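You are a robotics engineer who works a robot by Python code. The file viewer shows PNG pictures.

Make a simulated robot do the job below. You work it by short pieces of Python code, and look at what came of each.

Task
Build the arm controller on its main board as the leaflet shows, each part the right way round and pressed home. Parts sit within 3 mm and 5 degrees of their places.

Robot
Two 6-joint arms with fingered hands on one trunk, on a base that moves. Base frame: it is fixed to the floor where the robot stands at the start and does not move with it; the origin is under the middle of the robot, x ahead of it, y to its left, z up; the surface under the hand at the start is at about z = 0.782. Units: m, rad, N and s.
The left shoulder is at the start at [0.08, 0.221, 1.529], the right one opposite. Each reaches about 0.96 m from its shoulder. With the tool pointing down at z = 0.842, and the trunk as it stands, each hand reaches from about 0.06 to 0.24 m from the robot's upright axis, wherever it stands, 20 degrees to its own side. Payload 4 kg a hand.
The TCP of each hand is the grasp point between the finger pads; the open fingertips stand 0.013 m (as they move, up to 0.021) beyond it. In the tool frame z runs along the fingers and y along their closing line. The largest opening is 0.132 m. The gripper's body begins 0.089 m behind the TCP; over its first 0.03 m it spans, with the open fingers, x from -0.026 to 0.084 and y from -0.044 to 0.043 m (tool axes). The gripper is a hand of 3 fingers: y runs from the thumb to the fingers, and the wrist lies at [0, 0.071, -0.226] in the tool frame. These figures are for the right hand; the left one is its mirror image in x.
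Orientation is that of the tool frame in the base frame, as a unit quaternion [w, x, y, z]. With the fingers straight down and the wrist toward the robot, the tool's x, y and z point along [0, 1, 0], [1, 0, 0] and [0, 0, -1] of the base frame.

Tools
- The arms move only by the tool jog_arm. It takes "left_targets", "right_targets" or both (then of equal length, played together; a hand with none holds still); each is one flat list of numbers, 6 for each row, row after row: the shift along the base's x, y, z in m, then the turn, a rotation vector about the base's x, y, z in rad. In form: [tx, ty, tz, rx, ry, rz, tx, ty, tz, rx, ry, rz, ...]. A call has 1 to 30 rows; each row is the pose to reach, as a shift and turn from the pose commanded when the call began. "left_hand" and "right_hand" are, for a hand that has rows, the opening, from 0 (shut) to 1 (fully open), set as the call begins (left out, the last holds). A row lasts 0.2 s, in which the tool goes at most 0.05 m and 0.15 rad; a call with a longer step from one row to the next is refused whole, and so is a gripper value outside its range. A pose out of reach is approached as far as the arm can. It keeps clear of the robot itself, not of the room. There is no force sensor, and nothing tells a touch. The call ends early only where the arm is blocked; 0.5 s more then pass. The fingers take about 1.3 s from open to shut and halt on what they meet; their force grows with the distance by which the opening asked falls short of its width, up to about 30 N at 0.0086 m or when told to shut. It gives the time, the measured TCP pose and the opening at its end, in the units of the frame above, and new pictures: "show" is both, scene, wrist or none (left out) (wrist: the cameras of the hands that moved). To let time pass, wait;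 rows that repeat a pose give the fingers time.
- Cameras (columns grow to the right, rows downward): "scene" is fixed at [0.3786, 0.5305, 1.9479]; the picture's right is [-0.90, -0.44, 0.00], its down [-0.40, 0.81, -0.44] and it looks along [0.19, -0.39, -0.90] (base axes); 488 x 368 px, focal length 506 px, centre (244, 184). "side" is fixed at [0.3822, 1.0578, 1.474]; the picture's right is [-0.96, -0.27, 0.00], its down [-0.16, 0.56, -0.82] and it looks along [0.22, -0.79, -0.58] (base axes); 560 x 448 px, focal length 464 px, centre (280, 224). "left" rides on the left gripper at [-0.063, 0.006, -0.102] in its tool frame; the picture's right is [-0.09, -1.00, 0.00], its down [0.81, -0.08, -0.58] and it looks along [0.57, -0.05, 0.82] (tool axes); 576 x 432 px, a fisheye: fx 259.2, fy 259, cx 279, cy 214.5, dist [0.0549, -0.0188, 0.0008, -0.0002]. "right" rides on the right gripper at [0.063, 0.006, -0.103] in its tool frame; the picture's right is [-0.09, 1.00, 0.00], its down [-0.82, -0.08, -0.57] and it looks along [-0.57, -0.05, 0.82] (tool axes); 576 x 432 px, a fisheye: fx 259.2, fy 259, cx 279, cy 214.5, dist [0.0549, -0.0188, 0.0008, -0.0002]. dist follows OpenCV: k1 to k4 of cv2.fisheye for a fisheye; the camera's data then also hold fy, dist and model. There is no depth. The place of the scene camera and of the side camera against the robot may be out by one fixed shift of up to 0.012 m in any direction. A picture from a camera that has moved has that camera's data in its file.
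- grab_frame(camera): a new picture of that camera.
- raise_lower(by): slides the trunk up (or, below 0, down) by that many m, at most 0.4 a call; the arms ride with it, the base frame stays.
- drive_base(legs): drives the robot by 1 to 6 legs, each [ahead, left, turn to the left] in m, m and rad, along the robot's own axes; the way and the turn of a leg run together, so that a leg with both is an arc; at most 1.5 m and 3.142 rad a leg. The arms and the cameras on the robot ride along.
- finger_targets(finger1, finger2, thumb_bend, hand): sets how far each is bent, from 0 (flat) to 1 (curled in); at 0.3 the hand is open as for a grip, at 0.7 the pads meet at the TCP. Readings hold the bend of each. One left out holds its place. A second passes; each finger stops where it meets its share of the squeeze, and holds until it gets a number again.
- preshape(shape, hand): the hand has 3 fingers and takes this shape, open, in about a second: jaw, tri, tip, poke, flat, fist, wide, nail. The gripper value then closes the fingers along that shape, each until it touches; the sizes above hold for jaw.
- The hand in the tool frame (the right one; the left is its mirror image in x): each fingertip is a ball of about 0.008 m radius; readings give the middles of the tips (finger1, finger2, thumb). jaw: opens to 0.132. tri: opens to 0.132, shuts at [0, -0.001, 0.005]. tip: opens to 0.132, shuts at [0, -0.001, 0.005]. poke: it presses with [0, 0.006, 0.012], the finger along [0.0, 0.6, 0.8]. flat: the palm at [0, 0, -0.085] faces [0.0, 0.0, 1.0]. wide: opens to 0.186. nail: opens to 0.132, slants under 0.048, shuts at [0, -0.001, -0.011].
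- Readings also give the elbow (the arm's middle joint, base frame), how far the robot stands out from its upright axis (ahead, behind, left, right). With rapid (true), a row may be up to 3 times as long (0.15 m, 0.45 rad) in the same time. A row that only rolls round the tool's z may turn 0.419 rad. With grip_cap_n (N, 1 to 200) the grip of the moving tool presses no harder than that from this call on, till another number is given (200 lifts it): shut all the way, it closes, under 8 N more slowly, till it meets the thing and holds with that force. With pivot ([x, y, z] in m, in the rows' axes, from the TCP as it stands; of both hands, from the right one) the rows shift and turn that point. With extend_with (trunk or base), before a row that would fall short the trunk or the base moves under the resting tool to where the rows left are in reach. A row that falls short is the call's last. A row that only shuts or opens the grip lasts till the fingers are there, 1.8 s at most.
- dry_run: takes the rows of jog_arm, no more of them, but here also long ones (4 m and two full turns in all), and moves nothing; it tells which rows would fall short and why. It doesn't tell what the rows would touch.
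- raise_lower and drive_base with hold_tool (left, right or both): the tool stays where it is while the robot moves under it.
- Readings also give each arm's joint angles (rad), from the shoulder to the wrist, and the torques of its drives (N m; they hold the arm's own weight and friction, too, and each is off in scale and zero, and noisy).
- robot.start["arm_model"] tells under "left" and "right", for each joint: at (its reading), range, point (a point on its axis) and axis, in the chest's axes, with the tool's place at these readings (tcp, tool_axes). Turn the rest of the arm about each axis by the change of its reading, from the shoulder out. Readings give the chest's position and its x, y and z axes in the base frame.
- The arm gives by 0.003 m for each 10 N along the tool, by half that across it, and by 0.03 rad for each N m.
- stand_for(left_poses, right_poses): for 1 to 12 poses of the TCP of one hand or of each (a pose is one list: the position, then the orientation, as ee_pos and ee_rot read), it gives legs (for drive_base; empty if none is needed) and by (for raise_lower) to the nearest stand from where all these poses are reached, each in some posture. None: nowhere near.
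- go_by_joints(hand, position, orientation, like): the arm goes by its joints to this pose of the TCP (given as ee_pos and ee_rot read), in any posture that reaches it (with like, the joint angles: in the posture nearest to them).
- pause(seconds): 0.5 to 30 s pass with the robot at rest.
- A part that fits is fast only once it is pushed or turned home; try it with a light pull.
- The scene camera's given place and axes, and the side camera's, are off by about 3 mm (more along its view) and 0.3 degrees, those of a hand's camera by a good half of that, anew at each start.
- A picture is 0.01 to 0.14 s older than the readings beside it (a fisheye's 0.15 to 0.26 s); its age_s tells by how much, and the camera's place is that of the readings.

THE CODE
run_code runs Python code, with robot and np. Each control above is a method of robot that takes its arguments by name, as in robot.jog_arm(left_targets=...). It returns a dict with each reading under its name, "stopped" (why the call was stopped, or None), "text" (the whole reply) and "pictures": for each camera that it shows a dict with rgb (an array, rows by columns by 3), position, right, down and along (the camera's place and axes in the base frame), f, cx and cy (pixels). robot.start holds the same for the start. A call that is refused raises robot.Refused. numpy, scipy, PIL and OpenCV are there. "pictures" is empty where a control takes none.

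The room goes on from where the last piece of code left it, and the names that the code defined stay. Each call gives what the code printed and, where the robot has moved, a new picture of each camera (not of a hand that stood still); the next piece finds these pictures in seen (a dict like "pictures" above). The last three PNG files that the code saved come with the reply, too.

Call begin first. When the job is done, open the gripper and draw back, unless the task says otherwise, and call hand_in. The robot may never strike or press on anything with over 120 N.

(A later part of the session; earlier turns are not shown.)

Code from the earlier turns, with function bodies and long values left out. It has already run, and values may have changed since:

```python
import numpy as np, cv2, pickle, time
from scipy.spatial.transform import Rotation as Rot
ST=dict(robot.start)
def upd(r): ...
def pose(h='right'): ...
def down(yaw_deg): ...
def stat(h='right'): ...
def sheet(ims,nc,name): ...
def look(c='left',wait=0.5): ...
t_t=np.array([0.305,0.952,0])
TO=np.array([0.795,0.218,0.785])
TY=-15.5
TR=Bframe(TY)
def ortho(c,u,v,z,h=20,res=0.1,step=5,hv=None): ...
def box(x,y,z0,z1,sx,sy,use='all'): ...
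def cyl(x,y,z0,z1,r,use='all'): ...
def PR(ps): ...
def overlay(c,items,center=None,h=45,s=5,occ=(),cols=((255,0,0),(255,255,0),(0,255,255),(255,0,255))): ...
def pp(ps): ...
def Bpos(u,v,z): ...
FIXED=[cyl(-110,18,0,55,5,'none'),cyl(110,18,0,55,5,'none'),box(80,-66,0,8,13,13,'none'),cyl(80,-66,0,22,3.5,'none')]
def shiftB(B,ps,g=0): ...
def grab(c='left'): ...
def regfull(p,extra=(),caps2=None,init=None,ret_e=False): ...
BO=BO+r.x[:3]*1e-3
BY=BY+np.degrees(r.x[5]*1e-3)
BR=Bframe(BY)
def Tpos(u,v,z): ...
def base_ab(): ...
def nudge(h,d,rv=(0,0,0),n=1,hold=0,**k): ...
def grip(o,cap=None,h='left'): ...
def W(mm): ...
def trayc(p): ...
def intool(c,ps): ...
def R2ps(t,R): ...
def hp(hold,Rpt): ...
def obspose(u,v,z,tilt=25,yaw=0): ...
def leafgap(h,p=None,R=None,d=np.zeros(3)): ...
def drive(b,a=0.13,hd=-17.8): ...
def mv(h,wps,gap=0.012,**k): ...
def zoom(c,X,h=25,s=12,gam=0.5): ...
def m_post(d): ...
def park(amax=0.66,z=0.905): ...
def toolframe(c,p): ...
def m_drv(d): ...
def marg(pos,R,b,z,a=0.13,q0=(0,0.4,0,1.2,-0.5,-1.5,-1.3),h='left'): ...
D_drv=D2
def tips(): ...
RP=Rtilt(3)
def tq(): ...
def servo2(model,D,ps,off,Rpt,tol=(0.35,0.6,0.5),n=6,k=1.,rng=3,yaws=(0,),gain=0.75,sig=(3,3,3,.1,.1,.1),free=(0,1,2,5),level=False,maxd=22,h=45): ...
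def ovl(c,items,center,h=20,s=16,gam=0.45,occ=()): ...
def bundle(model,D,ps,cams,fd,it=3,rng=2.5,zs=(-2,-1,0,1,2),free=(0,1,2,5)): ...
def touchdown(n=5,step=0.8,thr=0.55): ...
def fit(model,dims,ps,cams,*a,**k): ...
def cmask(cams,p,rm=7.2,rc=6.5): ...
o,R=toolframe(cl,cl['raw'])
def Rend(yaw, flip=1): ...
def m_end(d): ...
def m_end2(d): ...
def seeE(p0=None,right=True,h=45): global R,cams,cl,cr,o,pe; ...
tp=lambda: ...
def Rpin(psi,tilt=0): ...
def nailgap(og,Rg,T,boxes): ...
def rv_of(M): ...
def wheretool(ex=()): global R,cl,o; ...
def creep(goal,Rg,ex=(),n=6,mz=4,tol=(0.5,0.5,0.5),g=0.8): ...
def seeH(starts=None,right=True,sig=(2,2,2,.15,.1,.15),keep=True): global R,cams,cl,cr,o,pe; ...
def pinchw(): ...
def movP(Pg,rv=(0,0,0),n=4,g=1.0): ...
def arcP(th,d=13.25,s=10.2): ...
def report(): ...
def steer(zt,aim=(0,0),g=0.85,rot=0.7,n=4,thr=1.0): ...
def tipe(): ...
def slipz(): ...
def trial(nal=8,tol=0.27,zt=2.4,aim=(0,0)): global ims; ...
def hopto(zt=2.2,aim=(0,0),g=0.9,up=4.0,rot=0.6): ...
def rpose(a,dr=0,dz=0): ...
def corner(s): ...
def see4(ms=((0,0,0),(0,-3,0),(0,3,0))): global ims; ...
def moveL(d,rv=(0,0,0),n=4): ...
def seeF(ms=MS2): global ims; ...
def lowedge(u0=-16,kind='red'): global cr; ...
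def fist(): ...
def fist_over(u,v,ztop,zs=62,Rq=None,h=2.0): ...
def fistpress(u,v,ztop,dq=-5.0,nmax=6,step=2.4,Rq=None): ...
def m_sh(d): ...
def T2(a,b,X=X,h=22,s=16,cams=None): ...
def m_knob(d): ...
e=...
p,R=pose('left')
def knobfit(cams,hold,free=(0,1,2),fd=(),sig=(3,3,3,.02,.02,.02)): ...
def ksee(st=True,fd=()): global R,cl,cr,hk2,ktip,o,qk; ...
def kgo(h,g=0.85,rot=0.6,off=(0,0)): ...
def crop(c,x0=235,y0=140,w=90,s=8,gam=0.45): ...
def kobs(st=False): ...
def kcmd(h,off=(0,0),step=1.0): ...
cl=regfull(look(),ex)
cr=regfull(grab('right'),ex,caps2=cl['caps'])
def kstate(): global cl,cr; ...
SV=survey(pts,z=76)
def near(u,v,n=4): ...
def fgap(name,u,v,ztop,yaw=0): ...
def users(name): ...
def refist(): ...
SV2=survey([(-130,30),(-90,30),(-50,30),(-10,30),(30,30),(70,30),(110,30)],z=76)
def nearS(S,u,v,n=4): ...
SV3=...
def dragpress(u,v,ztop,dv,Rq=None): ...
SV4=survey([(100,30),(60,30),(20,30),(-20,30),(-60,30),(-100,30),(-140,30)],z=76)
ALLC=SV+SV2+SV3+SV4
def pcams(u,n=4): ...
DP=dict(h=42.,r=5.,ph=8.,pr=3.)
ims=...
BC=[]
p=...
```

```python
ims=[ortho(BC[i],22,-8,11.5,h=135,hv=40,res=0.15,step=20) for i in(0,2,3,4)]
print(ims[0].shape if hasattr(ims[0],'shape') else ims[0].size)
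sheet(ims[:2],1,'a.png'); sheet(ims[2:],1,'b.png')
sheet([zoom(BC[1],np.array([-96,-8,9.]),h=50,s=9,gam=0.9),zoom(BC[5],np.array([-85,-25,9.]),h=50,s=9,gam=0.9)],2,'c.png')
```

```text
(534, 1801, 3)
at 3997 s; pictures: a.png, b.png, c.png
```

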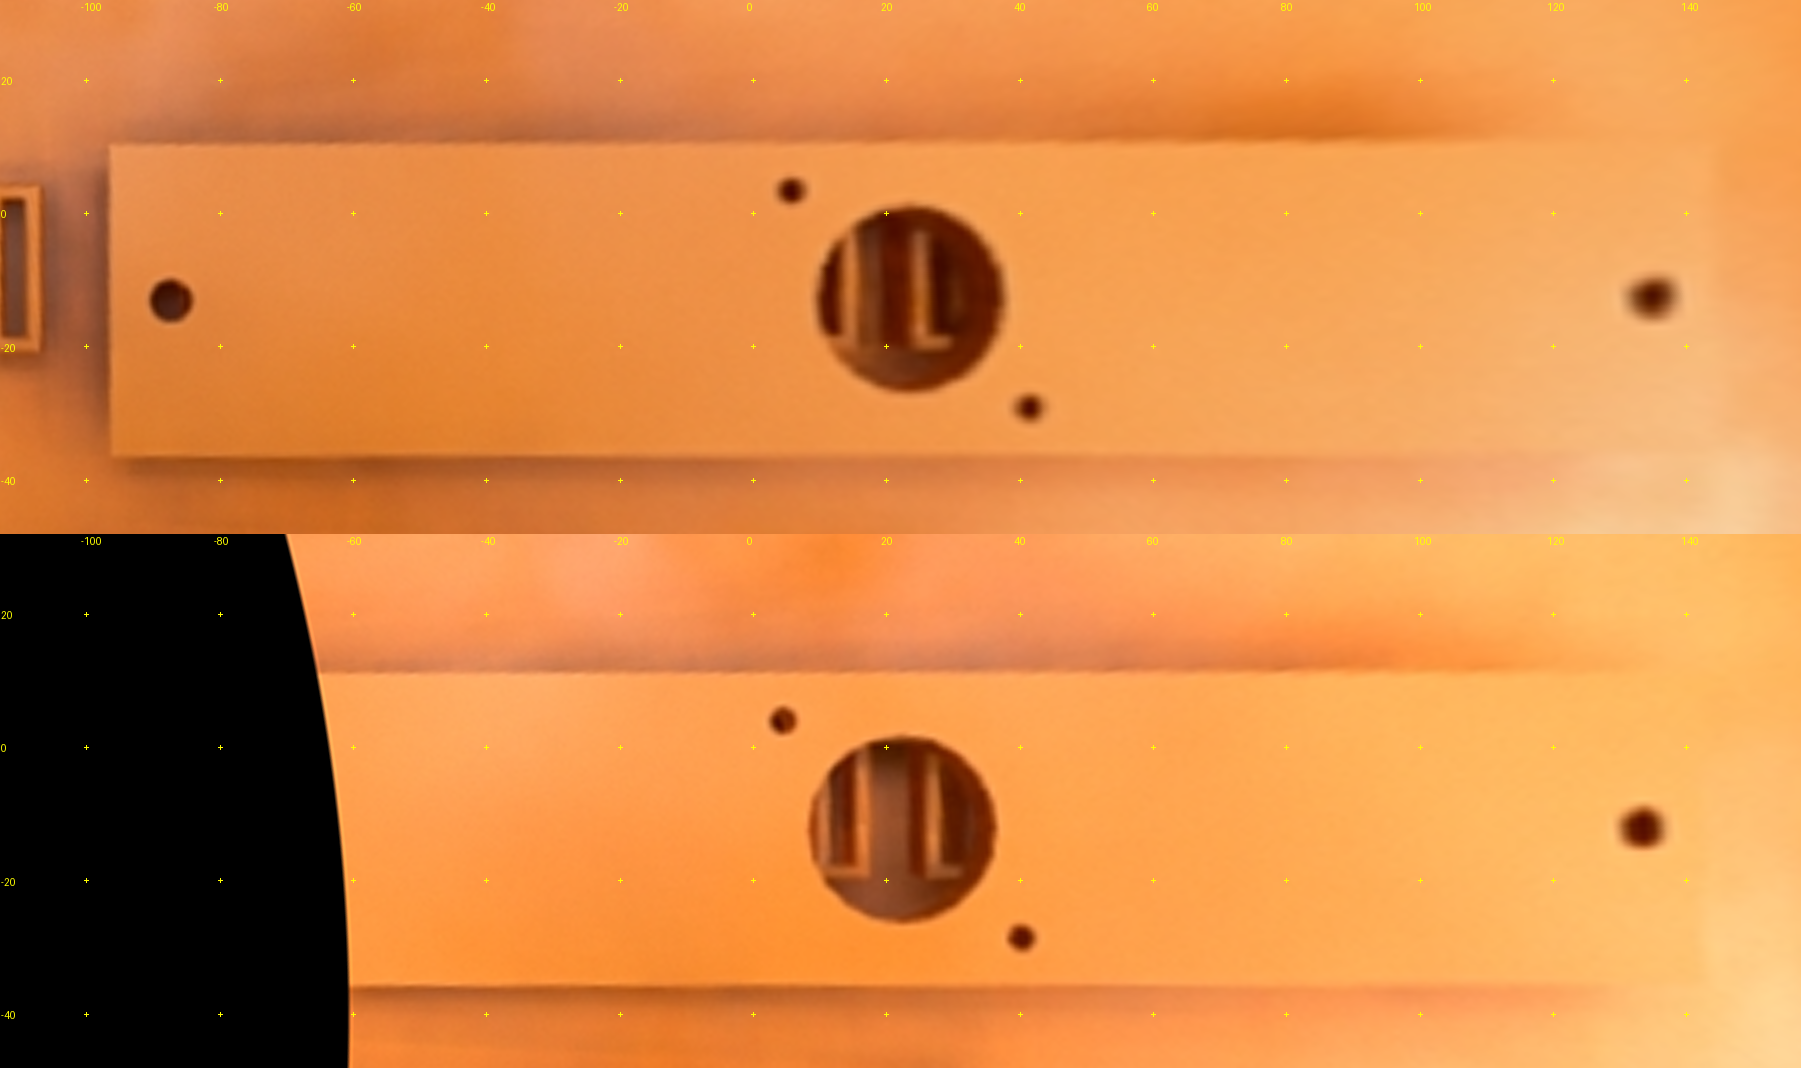

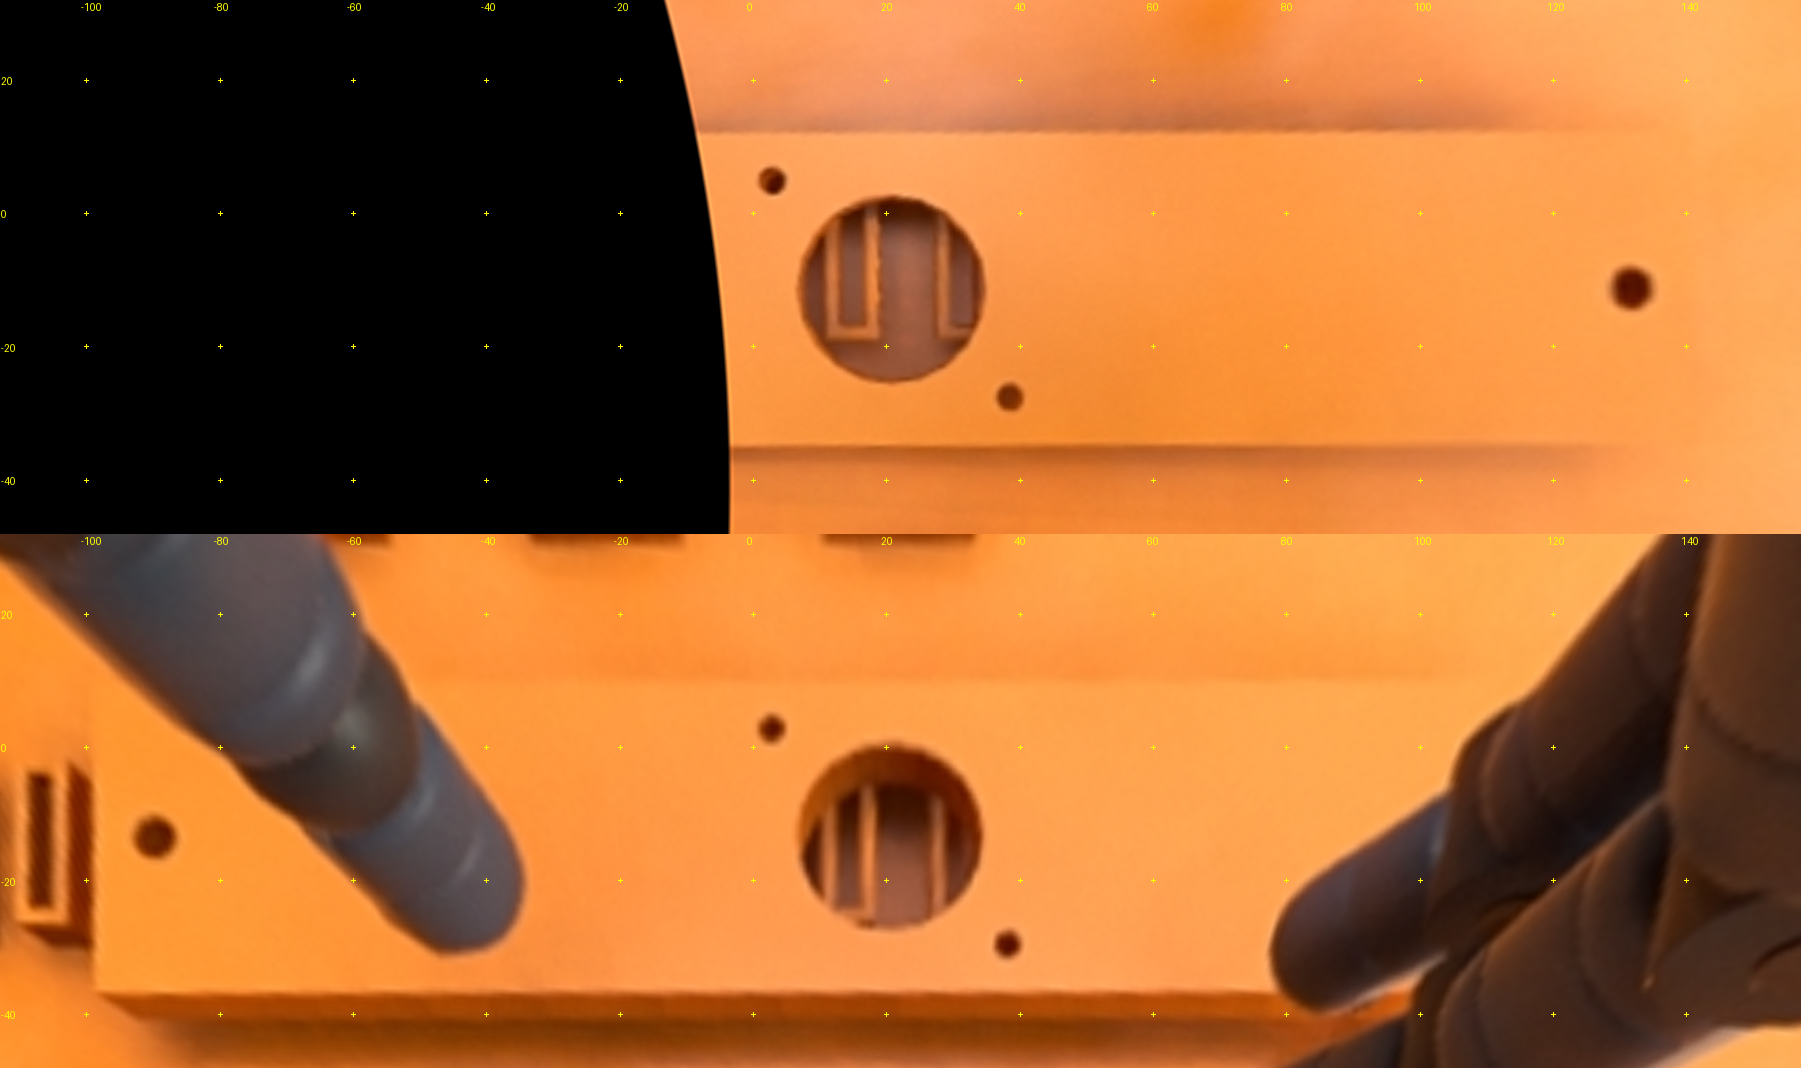

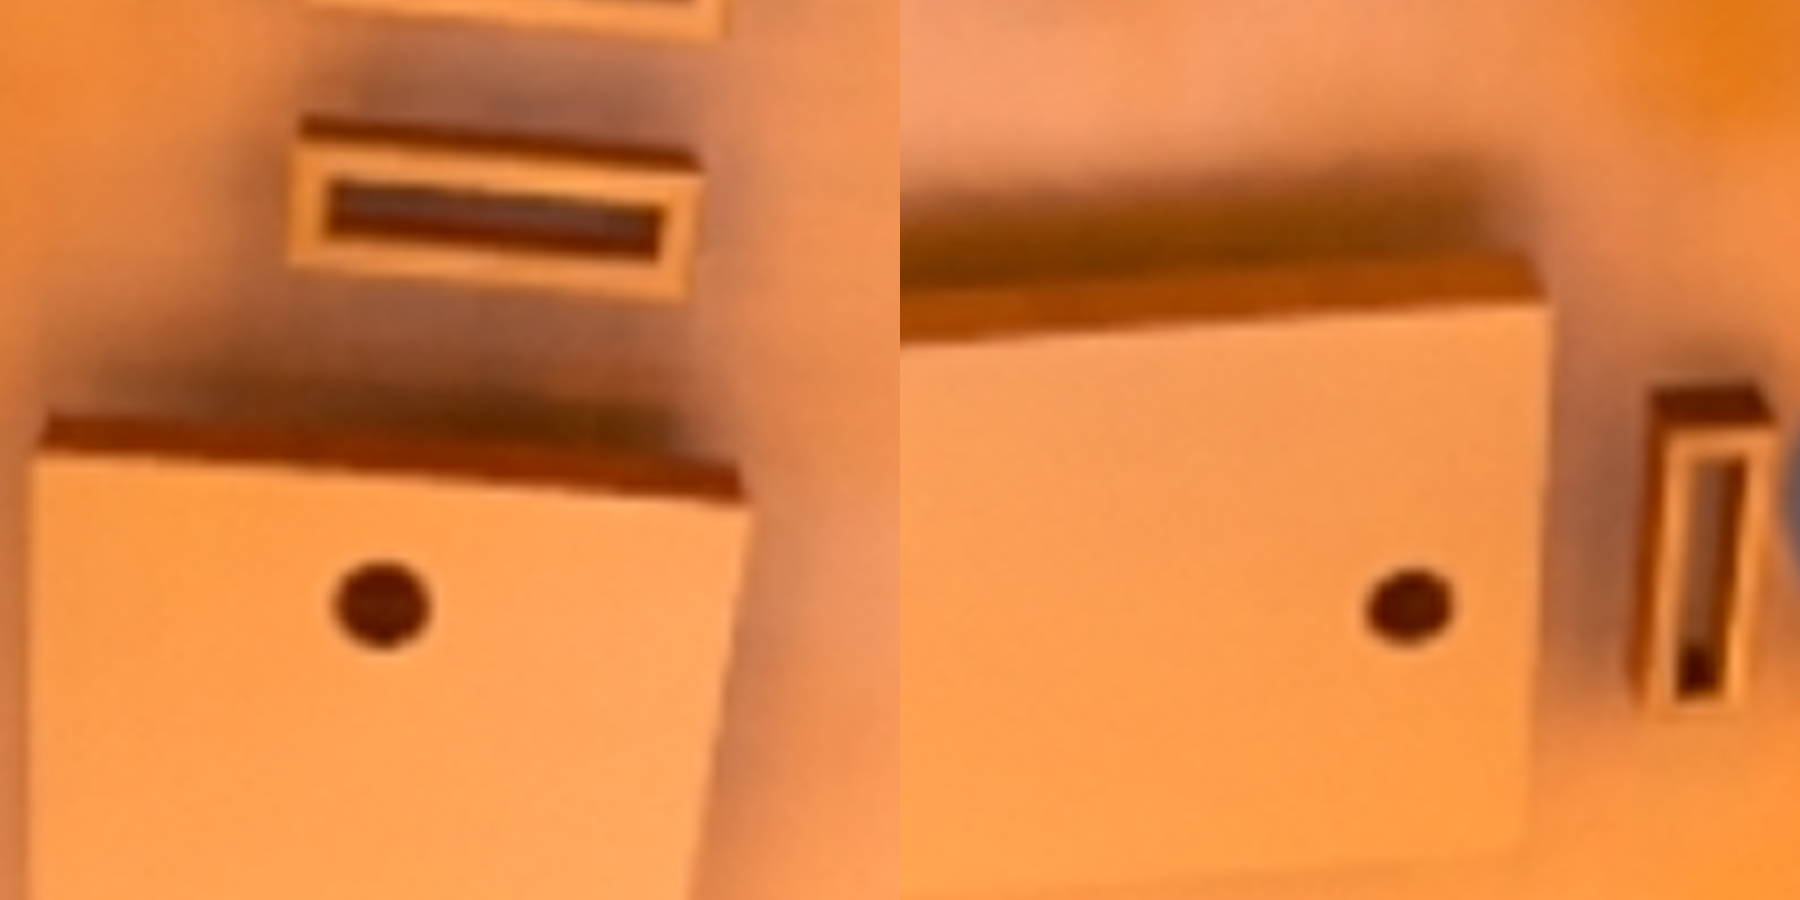

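```python
def m_br(d):
    B=[box(0,0,-d['t'],0,d['L'],d['W'])]
    for x,y,r in[(-109,0,d['re']),(109,0,d['re']),(0,0,d['rc']),(-d['fx'],d['fy'],d['rs']),(d['fx'],-d['fy'],d['rs'])]: B.append(cyl(x,y,0.0,0.04,r,'top'))
    return B
D_br=dict(L=236.,W=46.,t=8.,re=3.2,rc=13.7,fx=17.5,fy=16.,rs=2.0)
ps=np.array([21,-12.8,14.5,0,0,0.003])
Db,cs,qb=bundle(m_br,D_br,ps,BC,fd=('L','W','t','re','rc','fx','fy','rs'),it=2,rng=3,zs=(-1,0,1),free=(0,1,2,3,4,5))
sheet([overlay(c,[(m_br(Db),qb)],center=X_,h=70,s=6) for c,X_ in[(cs[0],np.array([-70,-13,14.])),(cs[2],np.array([21,-13,14.])),(cs[4],np.array([21,-13,14.])),(cs[5],np.array([-70,-13,14.]))]],2,'a.png')
```

```text
[21.42 -12.84 14.22 | 0.5 -0.1 0.1] {'n': 806, 'inl': 0.9, 'med': 0.11}
   [22.28 -11.44 13.59 | 0.1 0.1 0.1] {'n': 887, 'inl': 0.9, 'med': 0.15}
   [21.16 -12.24 14.41 | 0.8 -0.0 0.1] {'n': 657, 'inl': 0.9, 'med': 0.11}
   [20.72 -11.44 14.30 | 1.5 -0.0 0.1] {'n': 483, 'inl': 0.83, 'med': 0.12}
   [20.40 -14.07 12.46 | 0.6 0.4 0.3] {'n': 834, 'inl': 0.95, 'med': 0.12}
   [20.10 -13.98 12.96 | 0.5 -0.2 0.1] {'n': 638, 'inl': 0.8, 'med': 0.13}
[21.01 -12.80 14.45 | -0.1 -0.0 0.2] {'L': 236.05, 'W': 46.05, 't': 7.77, 're': 2.98, 'rc': 13.69, 'fx': 17.49, 'fy': 15.97, 'rs': 1.81} {'n': 4253, 'inl': 0.9, 'med': 0.11}
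   [21.03 -12.80 14.43 | -0.1 -0.0 0.2] {'n': 801, 'inl': 0.91, 'med': 0.1}
   [21.05 -12.79 14.41 | -0.1 -0.0 0.2] {'n': 881, 'inl': 0.92, 'med': 0.13}
   [21.05 -12.79 14.37 | -0.3 0.0 0.2] {'n': 653, 'inl': 0.92, 'med': 0.11}
   [21.00 -12.81 14.45 | 0.2 0.1 0.2] {'n': 480, 'inl': 0.85, 'med': 0.11}
   [20.98 -12.98 14.76 | -0.2 -0.2 0.1] {'n': 820, 'inl': 0.96, 'med': 0.11}
   [21.21 -13.00 14.76 | -0.4 0.2 0.3] {'n': 623, 'inl': 0.84, 'med': 0.11}
[21.01 -12.80 14.48 | -0.0 0.0 0.2] {'L': 236.09, 'W': 46.07, 't': 7.67, 're': 2.98, 'rc': 13.69, 'fx': 17.5, 'fy': 15.98, 'rs': 1.8} {'n': 4256, 'inl': 0.91, 'med': 0.11}
at 3997 s; pictures: a.png
```

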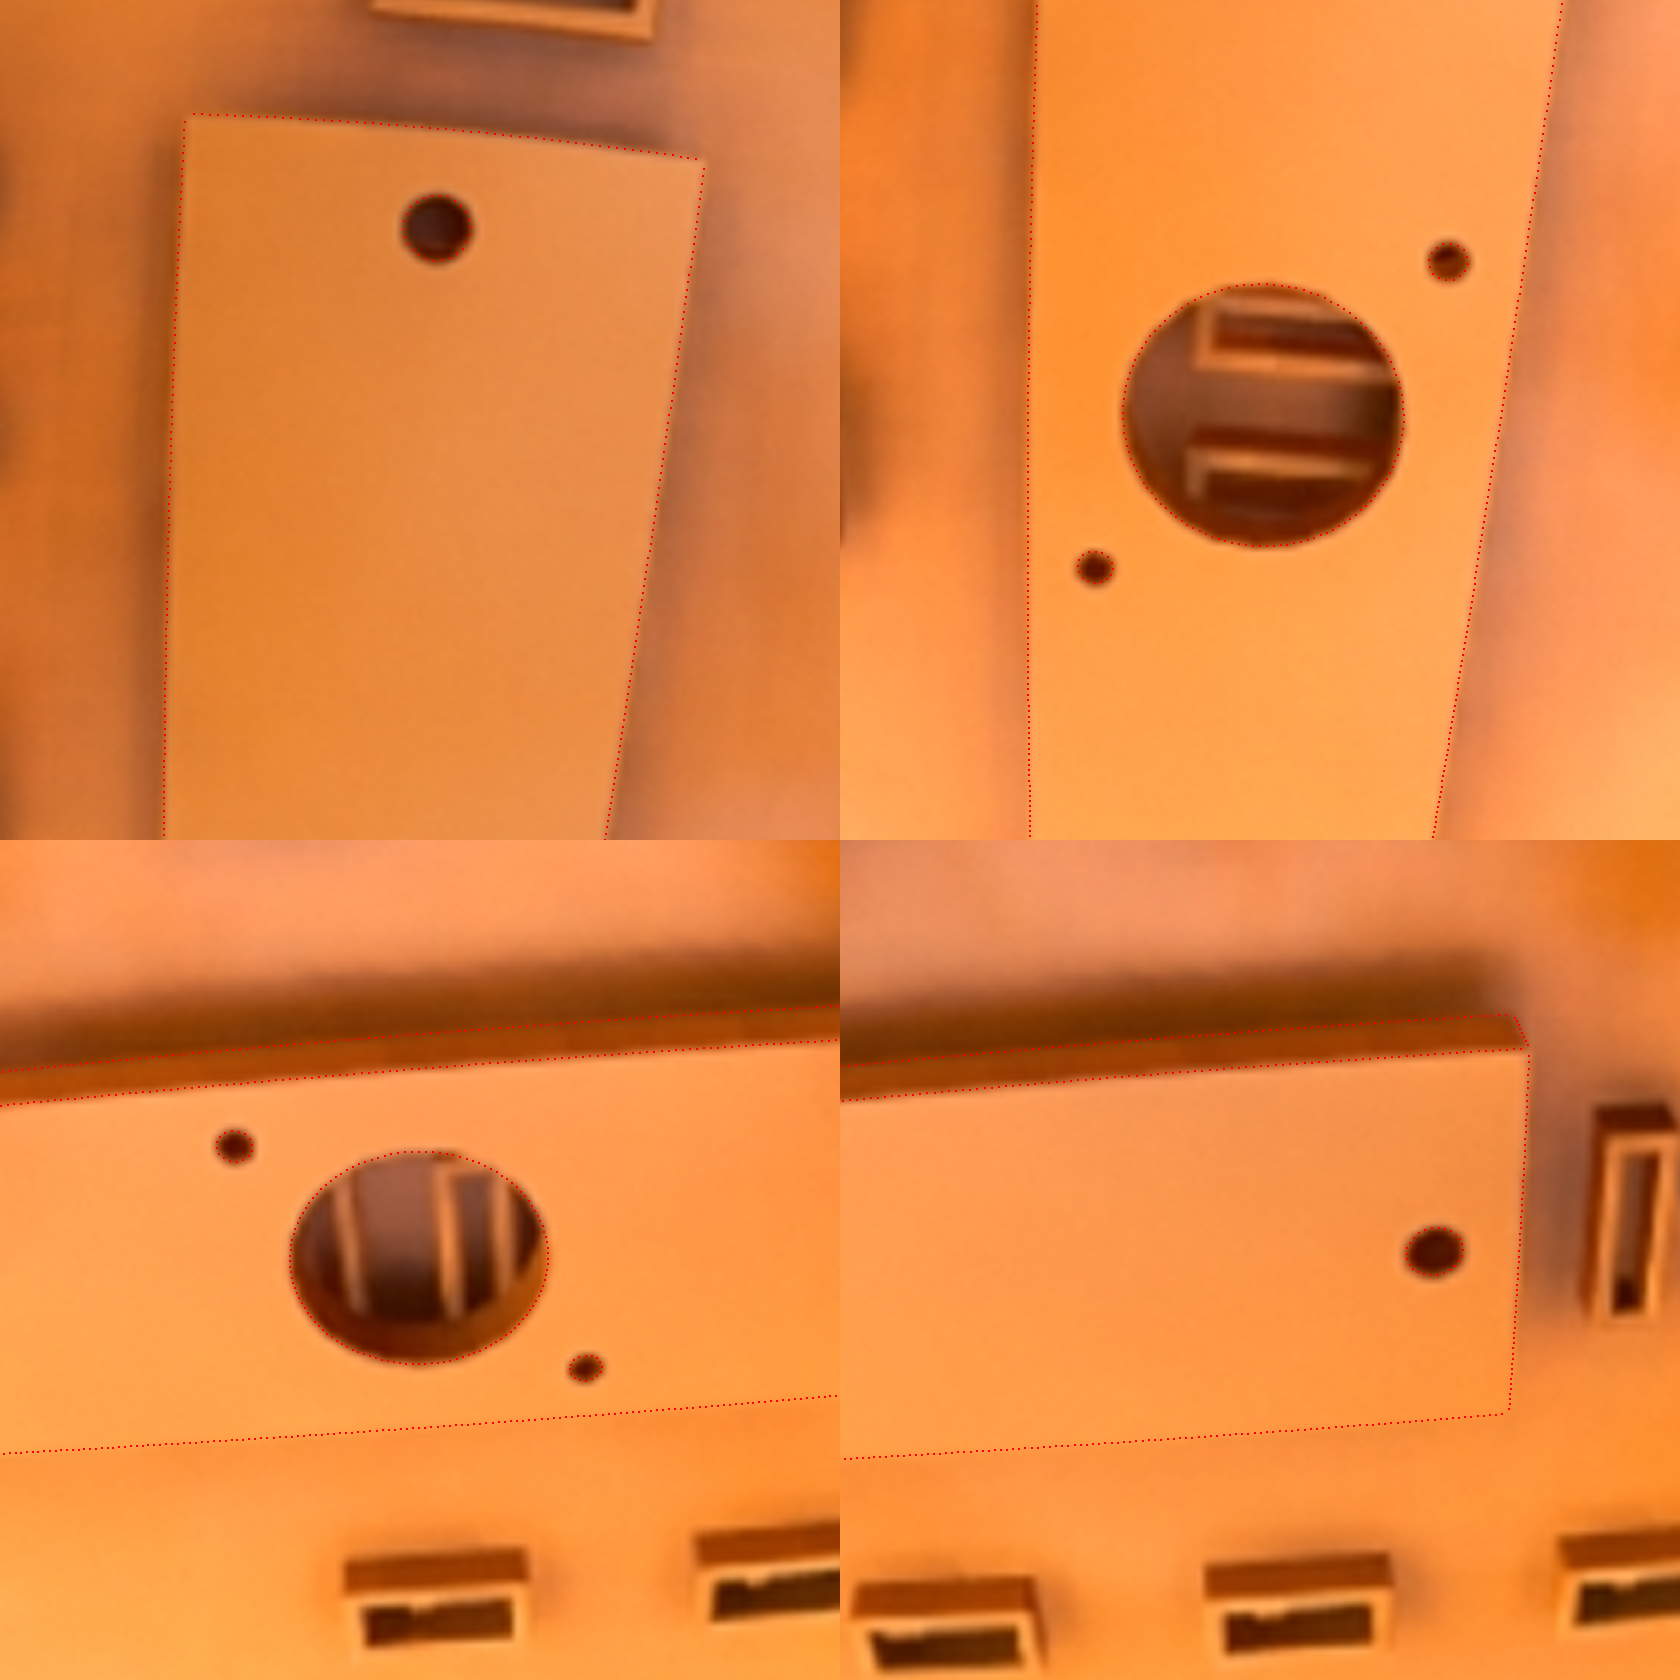

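```python
D_br=dict(L=236.1,W=46.06,t=7.8,re=3.0,rc=13.69,fx=17.5,fy=16.0,rs=1.8)
mv('left',[(Tpos(-60,-45,62),down(TY-100)),(Tpos(16,-13,62),down(TY-180))],step=0.025)
for w in(45,55):
    grip(W(w),200); upd(robot.pause(seconds=0.5)); print(w,ST['left_grip_width'],(np.array(ST['left_fingertips'])*1000).round(1).tolist())
RBr=Rot.from_rotvec([np.pi-0.015,0,0]).as_matrix(); print(RBr.round(3), Rot.from_matrix(RP).as_rotvec())
```

```text
45 0.0453 [[-11.8, 30.1, 5.2], [11.7, 30.9, 4.4], [-0.7, -32.2, 4.2]]
55 0.0546 [[-12.5, 34.9, 4.9], [11.9, 35.4, 4.3], [-0.4, -36.0, 4.2]]
[[ 1.     0.     0.   ]
 [ 0.    -1.    -0.015]
 [ 0.     0.015 -1.   ]] [-3.0892 -0.     -0.    ]
at 4003 s; pictures: scene, left, side
```

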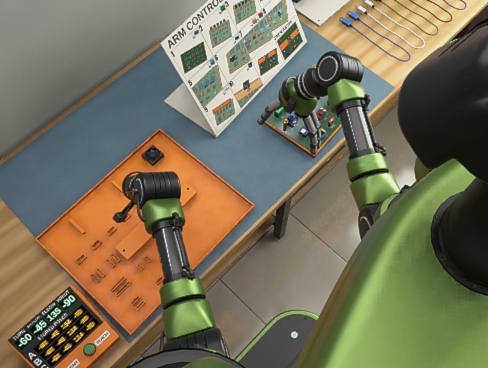

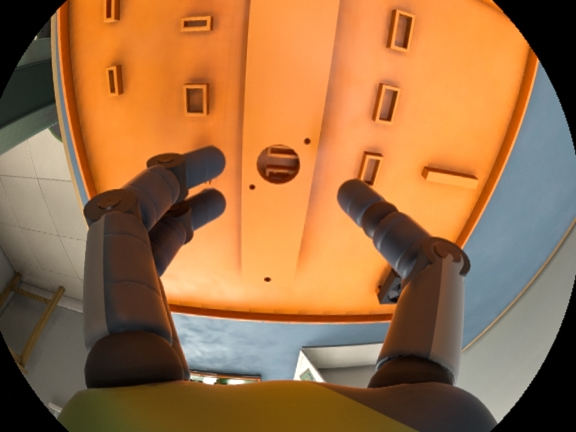

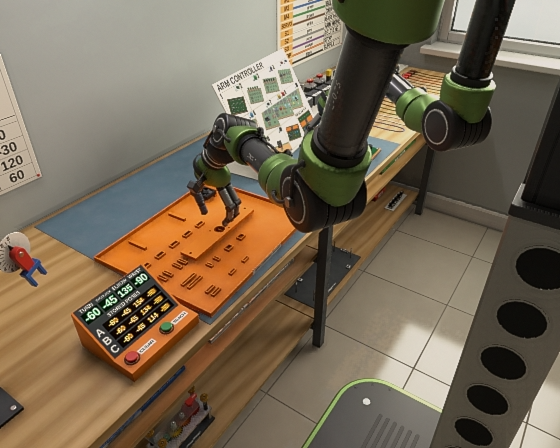

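```python
RBr=Rot.from_rotvec([np.pi+0.015,0,0]).as_matrix()
ps=np.array([21,-12.8,14.5,0,0,0.003]); ims=[]
for z in(28,14,5):
    hold,im,ps=servo2(m_br,D_br,ps,(2.0,-0.4,z),RBr,free=(0,1,2,5),tol=(0.8,0.6,0.8),h=90,maxd=30); ims.append(im); print(hp(hold,RBr),tq().round(1),tips())
sheet(ims,3,'a.png')
t=touchdown(n=6,step=0.8)
c=trayc(look()); q,_,inf=fit(m_br,D_br,ps,[c],free=(0,1,2,5),srchs=(2,1.3,1)); print(pp(q),inf,hp(intool(c,q),RBr))
```

```text
servo 1 [20.99 -12.63 13.22 | 0.0 0.0 0.0] err [ 0.05 -0.44 -0.21] [-0.2  0.  -0. ] {'n': 665, 'inl': 0.91, 'med': 0.14}
[2.05 0.31 -27.80 | -0.2 0.0 -0.0] [13.6  7.7] [[34.9, 4.9], [35.4, 4.3], [-36.0, 4.2]]
servo 1 [20.45 -11.50 13.65 | 0.0 0.0 0.1] err [-0.51 -0.09 -0.06] [-0.  -0.1 -0. ] {'n': 670, 'inl': 0.92, 'med': 0.13}
[1.51 0.27 -13.94 | -0.0 -0.1 -0.0] [14.   7.8] [[34.9, 4.9], [35.4, 4.3], [-36.0, 4.2]]
servo 2 [21.24 -12.59 13.44 | 0.0 0.0 0.1] err [ 0.05 -0.01  0.28] [-0.  -0.1  0. ] {'n': 660, 'inl': 0.91, 'med': 0.11}
[2.06 0.33 -5.28 | -0.0 -0.1 0.0] [14.   7.7] [[34.9, 4.9], [35.4, 4.3], [-36.0, 4.2]]
  z 18.2 dtq [-0.07 -0.05] [[34.9, 4.9], [35.4, 4.3], [-36.0, 4.2]]
  z 17.6 dtq [-0.01 -0.04] [[34.9, 4.9], [35.4, 4.3], [-36.0, 4.2]]
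  z 17.2 dtq [ 0.17 -0.05] [[34.9, 4.9], [35.4, 4.3], [-36.0, 4.2]]
  z 15.9 dtq [0.03 0.02] [[34.9, 4.9], [35.4, 4.3], [-36.0, 4.2]]
  z 14.6 dtq [ 0.05 -0.1 ] [[34.9, 4.9], [35.4, 4.3], [-36.0, 4.2]]
  z 14.6 dtq [-0.08 -0.08] [[34.9, 4.9], [35.4, 4.3], [-36.0, 4.2]]
[21.61 -12.02 13.43 | 0.0 0.0 0.2] {'n': 674, 'inl': 0.93, 'med': 0.11} [1.82 0.16 -1.15 | -0.1 -0.1 0.0]
at 4017 s; pictures: scene, left, side, a.png
```

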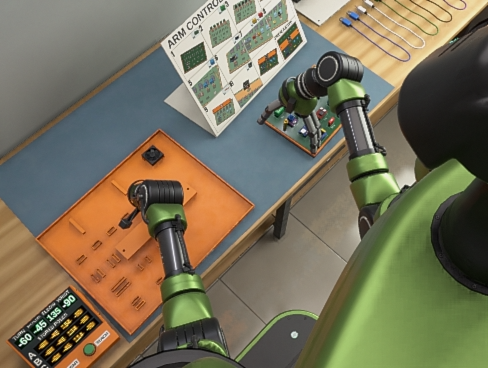

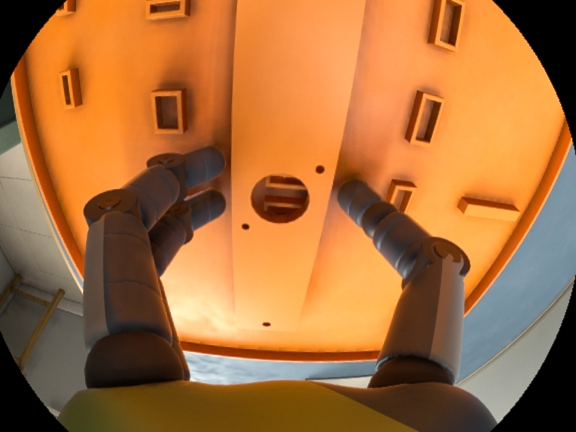

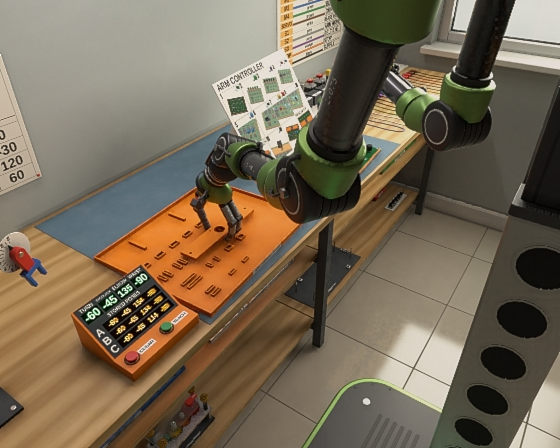

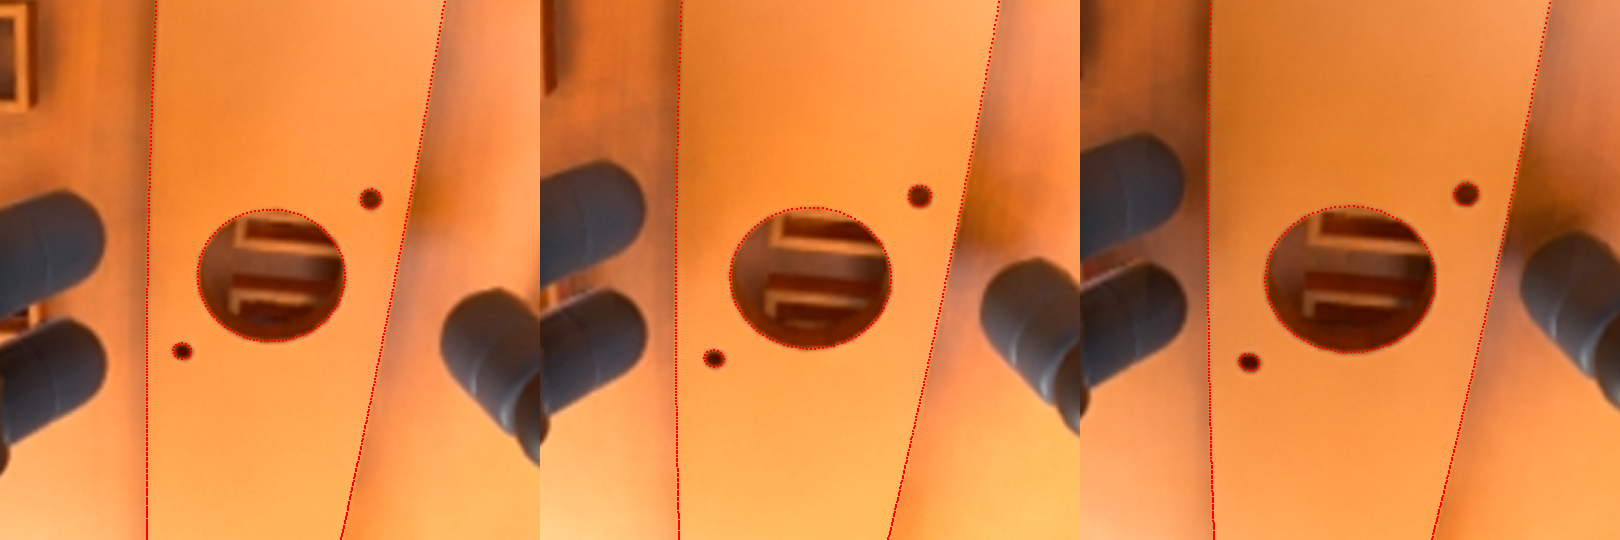

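```python
grip(W(34),10); upd(robot.pause(seconds=1.0)); print(ST['left_grip_width'],(np.array(ST['left_fingertips'])*1000).round(1).tolist())
def brhold(hold,frame=trayc):
    c=frame(look()); o,R=toolframe(c,c['raw']); p0=R2ps(o+R@hold[0],R@hold[1])
    q,_,inf=fit(m_br,D_br,p0,[c],free=(0,1,2,3,4,5),sig=(3,3,3,.1,.1,.1),srchs=(3,2,1.3,1)); h_=intool(c,q); print(pp(q),hp(h_,RBr),inf,ST['left_grip_width'],tips(),tq().round(1)); return h_,c,q
hold=intool(c,q); hold,c,q=brhold(hold)
nudge('left',[0,0,0.012],n=4); hold,c,q=brhold(hold)
upd(robot.pause(seconds=2)); hold,c,q=brhold(hold)
```

```text
0.0423 [[-12.1, 30.1, 5.0], [12.9, 29.1, 5.1], [-0.2, -28.5, 4.5]]
[21.58 -12.19 13.50 | 0.6 -0.0 0.1] [1.79 0.00 -0.97 | 0.6 -0.1 -0.1] {'n': 631, 'inl': 0.93, 'med': 0.11} 0.0423 [[30.1, 5.0], [29.1, 5.1], [-28.5, 4.5]] [14.1  7.6]
[21.91 -13.10 25.66 | 0.3 -0.2 -0.0] [1.80 -0.01 -1.11 | 0.6 -0.2 -0.0] {'n': 594, 'inl': 0.88, 'med': 0.1} 0.0423 [[30.1, 5.0], [29.1, 5.1], [-28.5, 4.5]] [14.9  7.8]
[21.88 -13.10 25.71 | 0.3 -0.2 -0.0] [1.77 -0.01 -1.06 | 0.6 -0.2 -0.1] {'n': 598, 'inl': 0.89, 'med': 0.1} 0.0423 [[30.1, 5.0], [29.1, 5.1], [-28.5, 4.5]] [14.4  8. ]
at 4024 s; pictures: scene, left, side
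```

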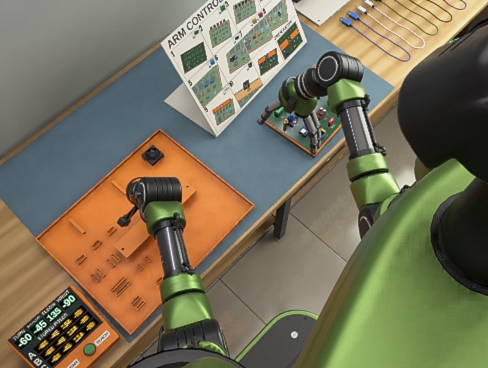

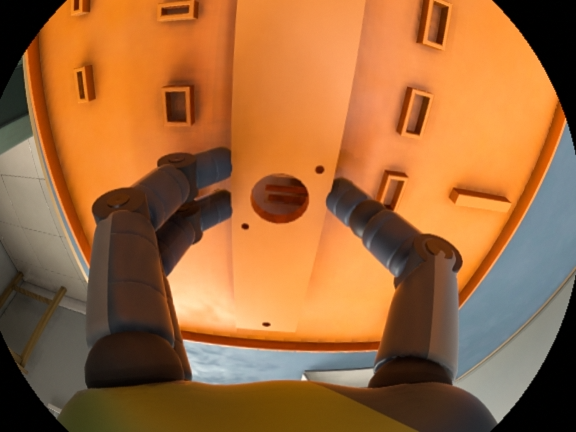

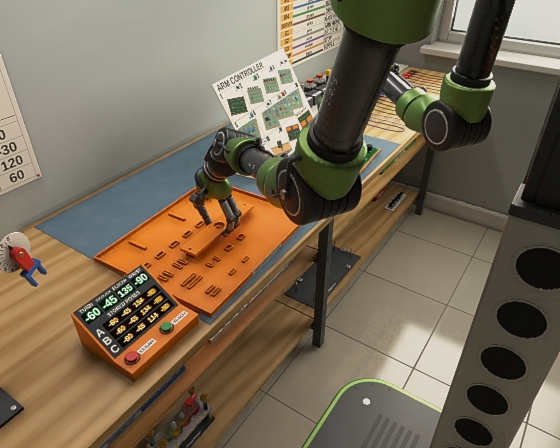

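```python
print('board in tray',(TR.T@(BO-TO)*1000).round(1),BY,TY)
hbr=hold
p,R0=pose('left'); zc=max(Bpos(0,0,92)[2],0.0); print(zc)
mv('left',[(p*[1,1,0]+[0,0,zc],R0)],step=0.012)
mv('left',[(Tpos(40,-60,0)*[1,1,0]+[0,0,zc],R0)],step=0.012)
a0,b0,_=base_ab()
print([round(float(leafgap('left',d=t_t*s)),3) for s in np.linspace(0,0.04-b0,9)],[round(float(leafgap('right',d=t_t*s)),3) for s in np.linspace(0,0.04-b0,9)])
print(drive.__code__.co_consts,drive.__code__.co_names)
p,_=pose('left'); print('after drive, left in board',(BR.T@(p+t_t*(0.04-b0)-BO)*1000).round(0))
```

```text
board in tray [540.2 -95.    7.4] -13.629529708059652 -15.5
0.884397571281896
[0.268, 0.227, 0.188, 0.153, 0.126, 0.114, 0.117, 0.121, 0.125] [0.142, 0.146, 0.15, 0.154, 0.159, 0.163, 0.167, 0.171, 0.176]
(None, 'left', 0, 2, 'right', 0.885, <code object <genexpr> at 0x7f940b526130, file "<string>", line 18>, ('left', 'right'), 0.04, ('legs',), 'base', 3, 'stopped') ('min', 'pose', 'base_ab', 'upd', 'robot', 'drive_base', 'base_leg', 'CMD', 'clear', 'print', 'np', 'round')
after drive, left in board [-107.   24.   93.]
at 4028 s; pictures: scene, left, side
```

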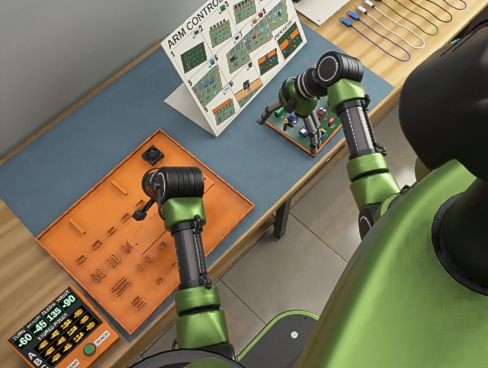

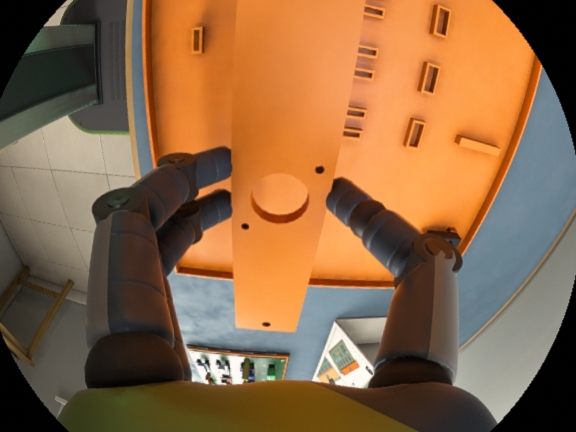

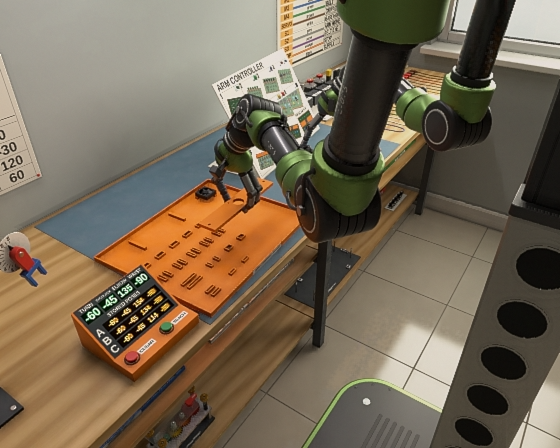

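```python
nudge('left',[0,0,0.004],n=2)
drive(0.045); hbr,c,q=brhold(hbr)
p,_=pose('right'); print('right in board',(BR.T@(p-BO)*1000).round(0))
Rb=hbr[1].T; ob=np.array([0,18,75.])-Rb@hbr[0]
p,R0=pose('left'); mv('left',[(Bpos(ob[0],ob[1],94),BR@Rb)],step=0.012); mv('left',[(Bpos(*ob),BR@Rb)],step=0.008)
pl=look(); ex=shiftB([box(0,0,-8,0,236,46)],np.array([0,18,75,0,0,0.]),2.5)
cl,e=regfull(pl,ex,ret_e=True); print(type(e), cl['position'].round(1), {k:v for k,v in cl.items() if k not in('rgb','raw','caps','wh','position','right','down','along') and np.size(v)<10})
o,R=toolframe(cl,pl); print(o.round(1),ob.round(1))
```

```text
base [  0.128   0.042 -17.819] None
[434.03 -72.37 101.86 | 0.1 -0.3 0.2] [1.71 0.44 -1.08 | 0.5 -0.2 -0.0] {'n': 667, 'inl': 0.95, 'med': 0.11} 0.042 [[28.7, 4.2], [29.0, 6.4], [-28.5, 4.5]] [12.4  8.6]
right in board [220. -59. 111.]
Traceback (most recent call last):
  File "code451", line 7, in <module>
    cl,e=regfull(pl,ex,ret_e=True); print(type(e), cl['position'].round(1), {k:v for k,v in cl.items() if k not in('rgb','raw','caps','wh','position','right','down','along') and np.size(v)<10})
    ^^^^
ValueError: too many values to unpack (expected 2)
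at 4036 s; pictures: scene, right, left, side
```

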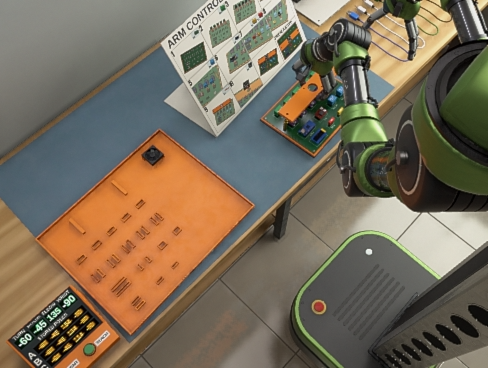

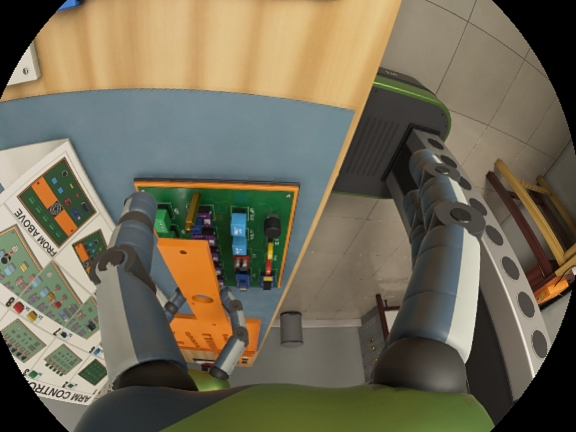

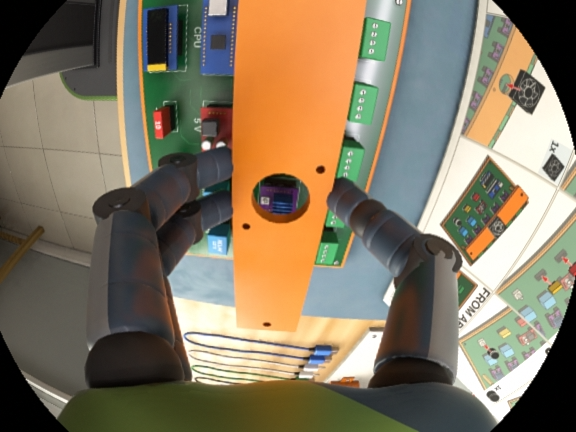

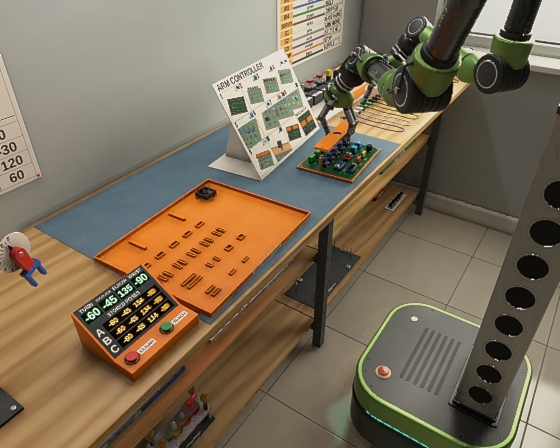

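```python
pr,Rr=obspose(262,-8,150,14,6); print(leafgap('right',pr,Rr),(BR.T@(pr-BO)*1000).round(0),marg(pr,Rr,0.042,1.48,q0=ST['right_joint angles'],h='right')[0])
mv('right',[(pr*[1,1,0]+[0,0,0.9],Rr),(pr,Rr)])
BZ=[75.]
def bsee(show=False,right=True):
    global cl,cr,o,R,qb,hbr,HL,HR
    ex=shiftB([box(0,0,-8,0,236,46)],np.array([0,18,BZ[0],0,0,0.]),2.5)
    cl=regfull(look(),ex); o,R=toolframe(cl,cl['raw']); p0=R2ps(o+R@hbr[0],R@hbr[1])
    q1,_,i1=fit(m_br,D_br,p0,[cl],free=(0,1,2,3,4,5),sig=(3,3,3,.1,.1,.1),srchs=(3,2,1.3,1))
    def ends(q): return [q[:3]+PR(q)@[s*109,0,-8]-[s*109,18,50] for s in(-1,1)]
    print(' L  ',pp(q1),[e.round(2).tolist() for e in ends(q1)],'inl %.2f'%i1['inl'],hp(intool(cl,q1),RBr),tq().round(1))
    qb=q1; hbr=intool(cl,q1)
    if right:
        cr=regfull(grab('right'),ex,caps2=cl['caps'])
        qb,_,i2=fit(m_br,D_br,q1,[cl,cr],free=(0,1,2,3,4,5),sig=(3,3,3,.1,.1,.1),srchs=(2,1.3,1)); print(' LR ',pp(qb),[e.round(2).tolist() for e in ends(qb)],'inl %.2f'%i2['inl'])
    HL,HR=ends(qb); BZ[0]=qb[2]
    if show:
        it=[(m_br(D_br),qb),(m_post(DP),np.array([109,18,0,0,0,0.]))]
        sheet([overlay(cr,it,center=np.array([109,18,50.]),h=55,s=7),overlay(cl,it+[(m_drv(D_drv),np.array([0,18,12.6,0,0,0]))],center=np.array([30,18,qb[2]]),h=77,s=5)],2,'a.png')
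bsee(True)
```

```text
0.10854595486645677 [176. -11.  66.] 0.49
 L   [1.06 16.95 76.04 | -0.2 0.2 0.1] [[1.03, -1.24, 18.38], [1.03, -0.91, 17.7]] inl 1.00 [1.83 0.45 -1.24 | 0.3 -0.1 -0.1] [16.8  8. ]
 LR  [1.43 16.88 75.69 | 0.5 0.2 0.1] [[1.4, -1.14, 18.16], [1.4, -0.94, 17.21]] inl 0.89
at 4038 s; pictures: scene, right, side, a.png
```

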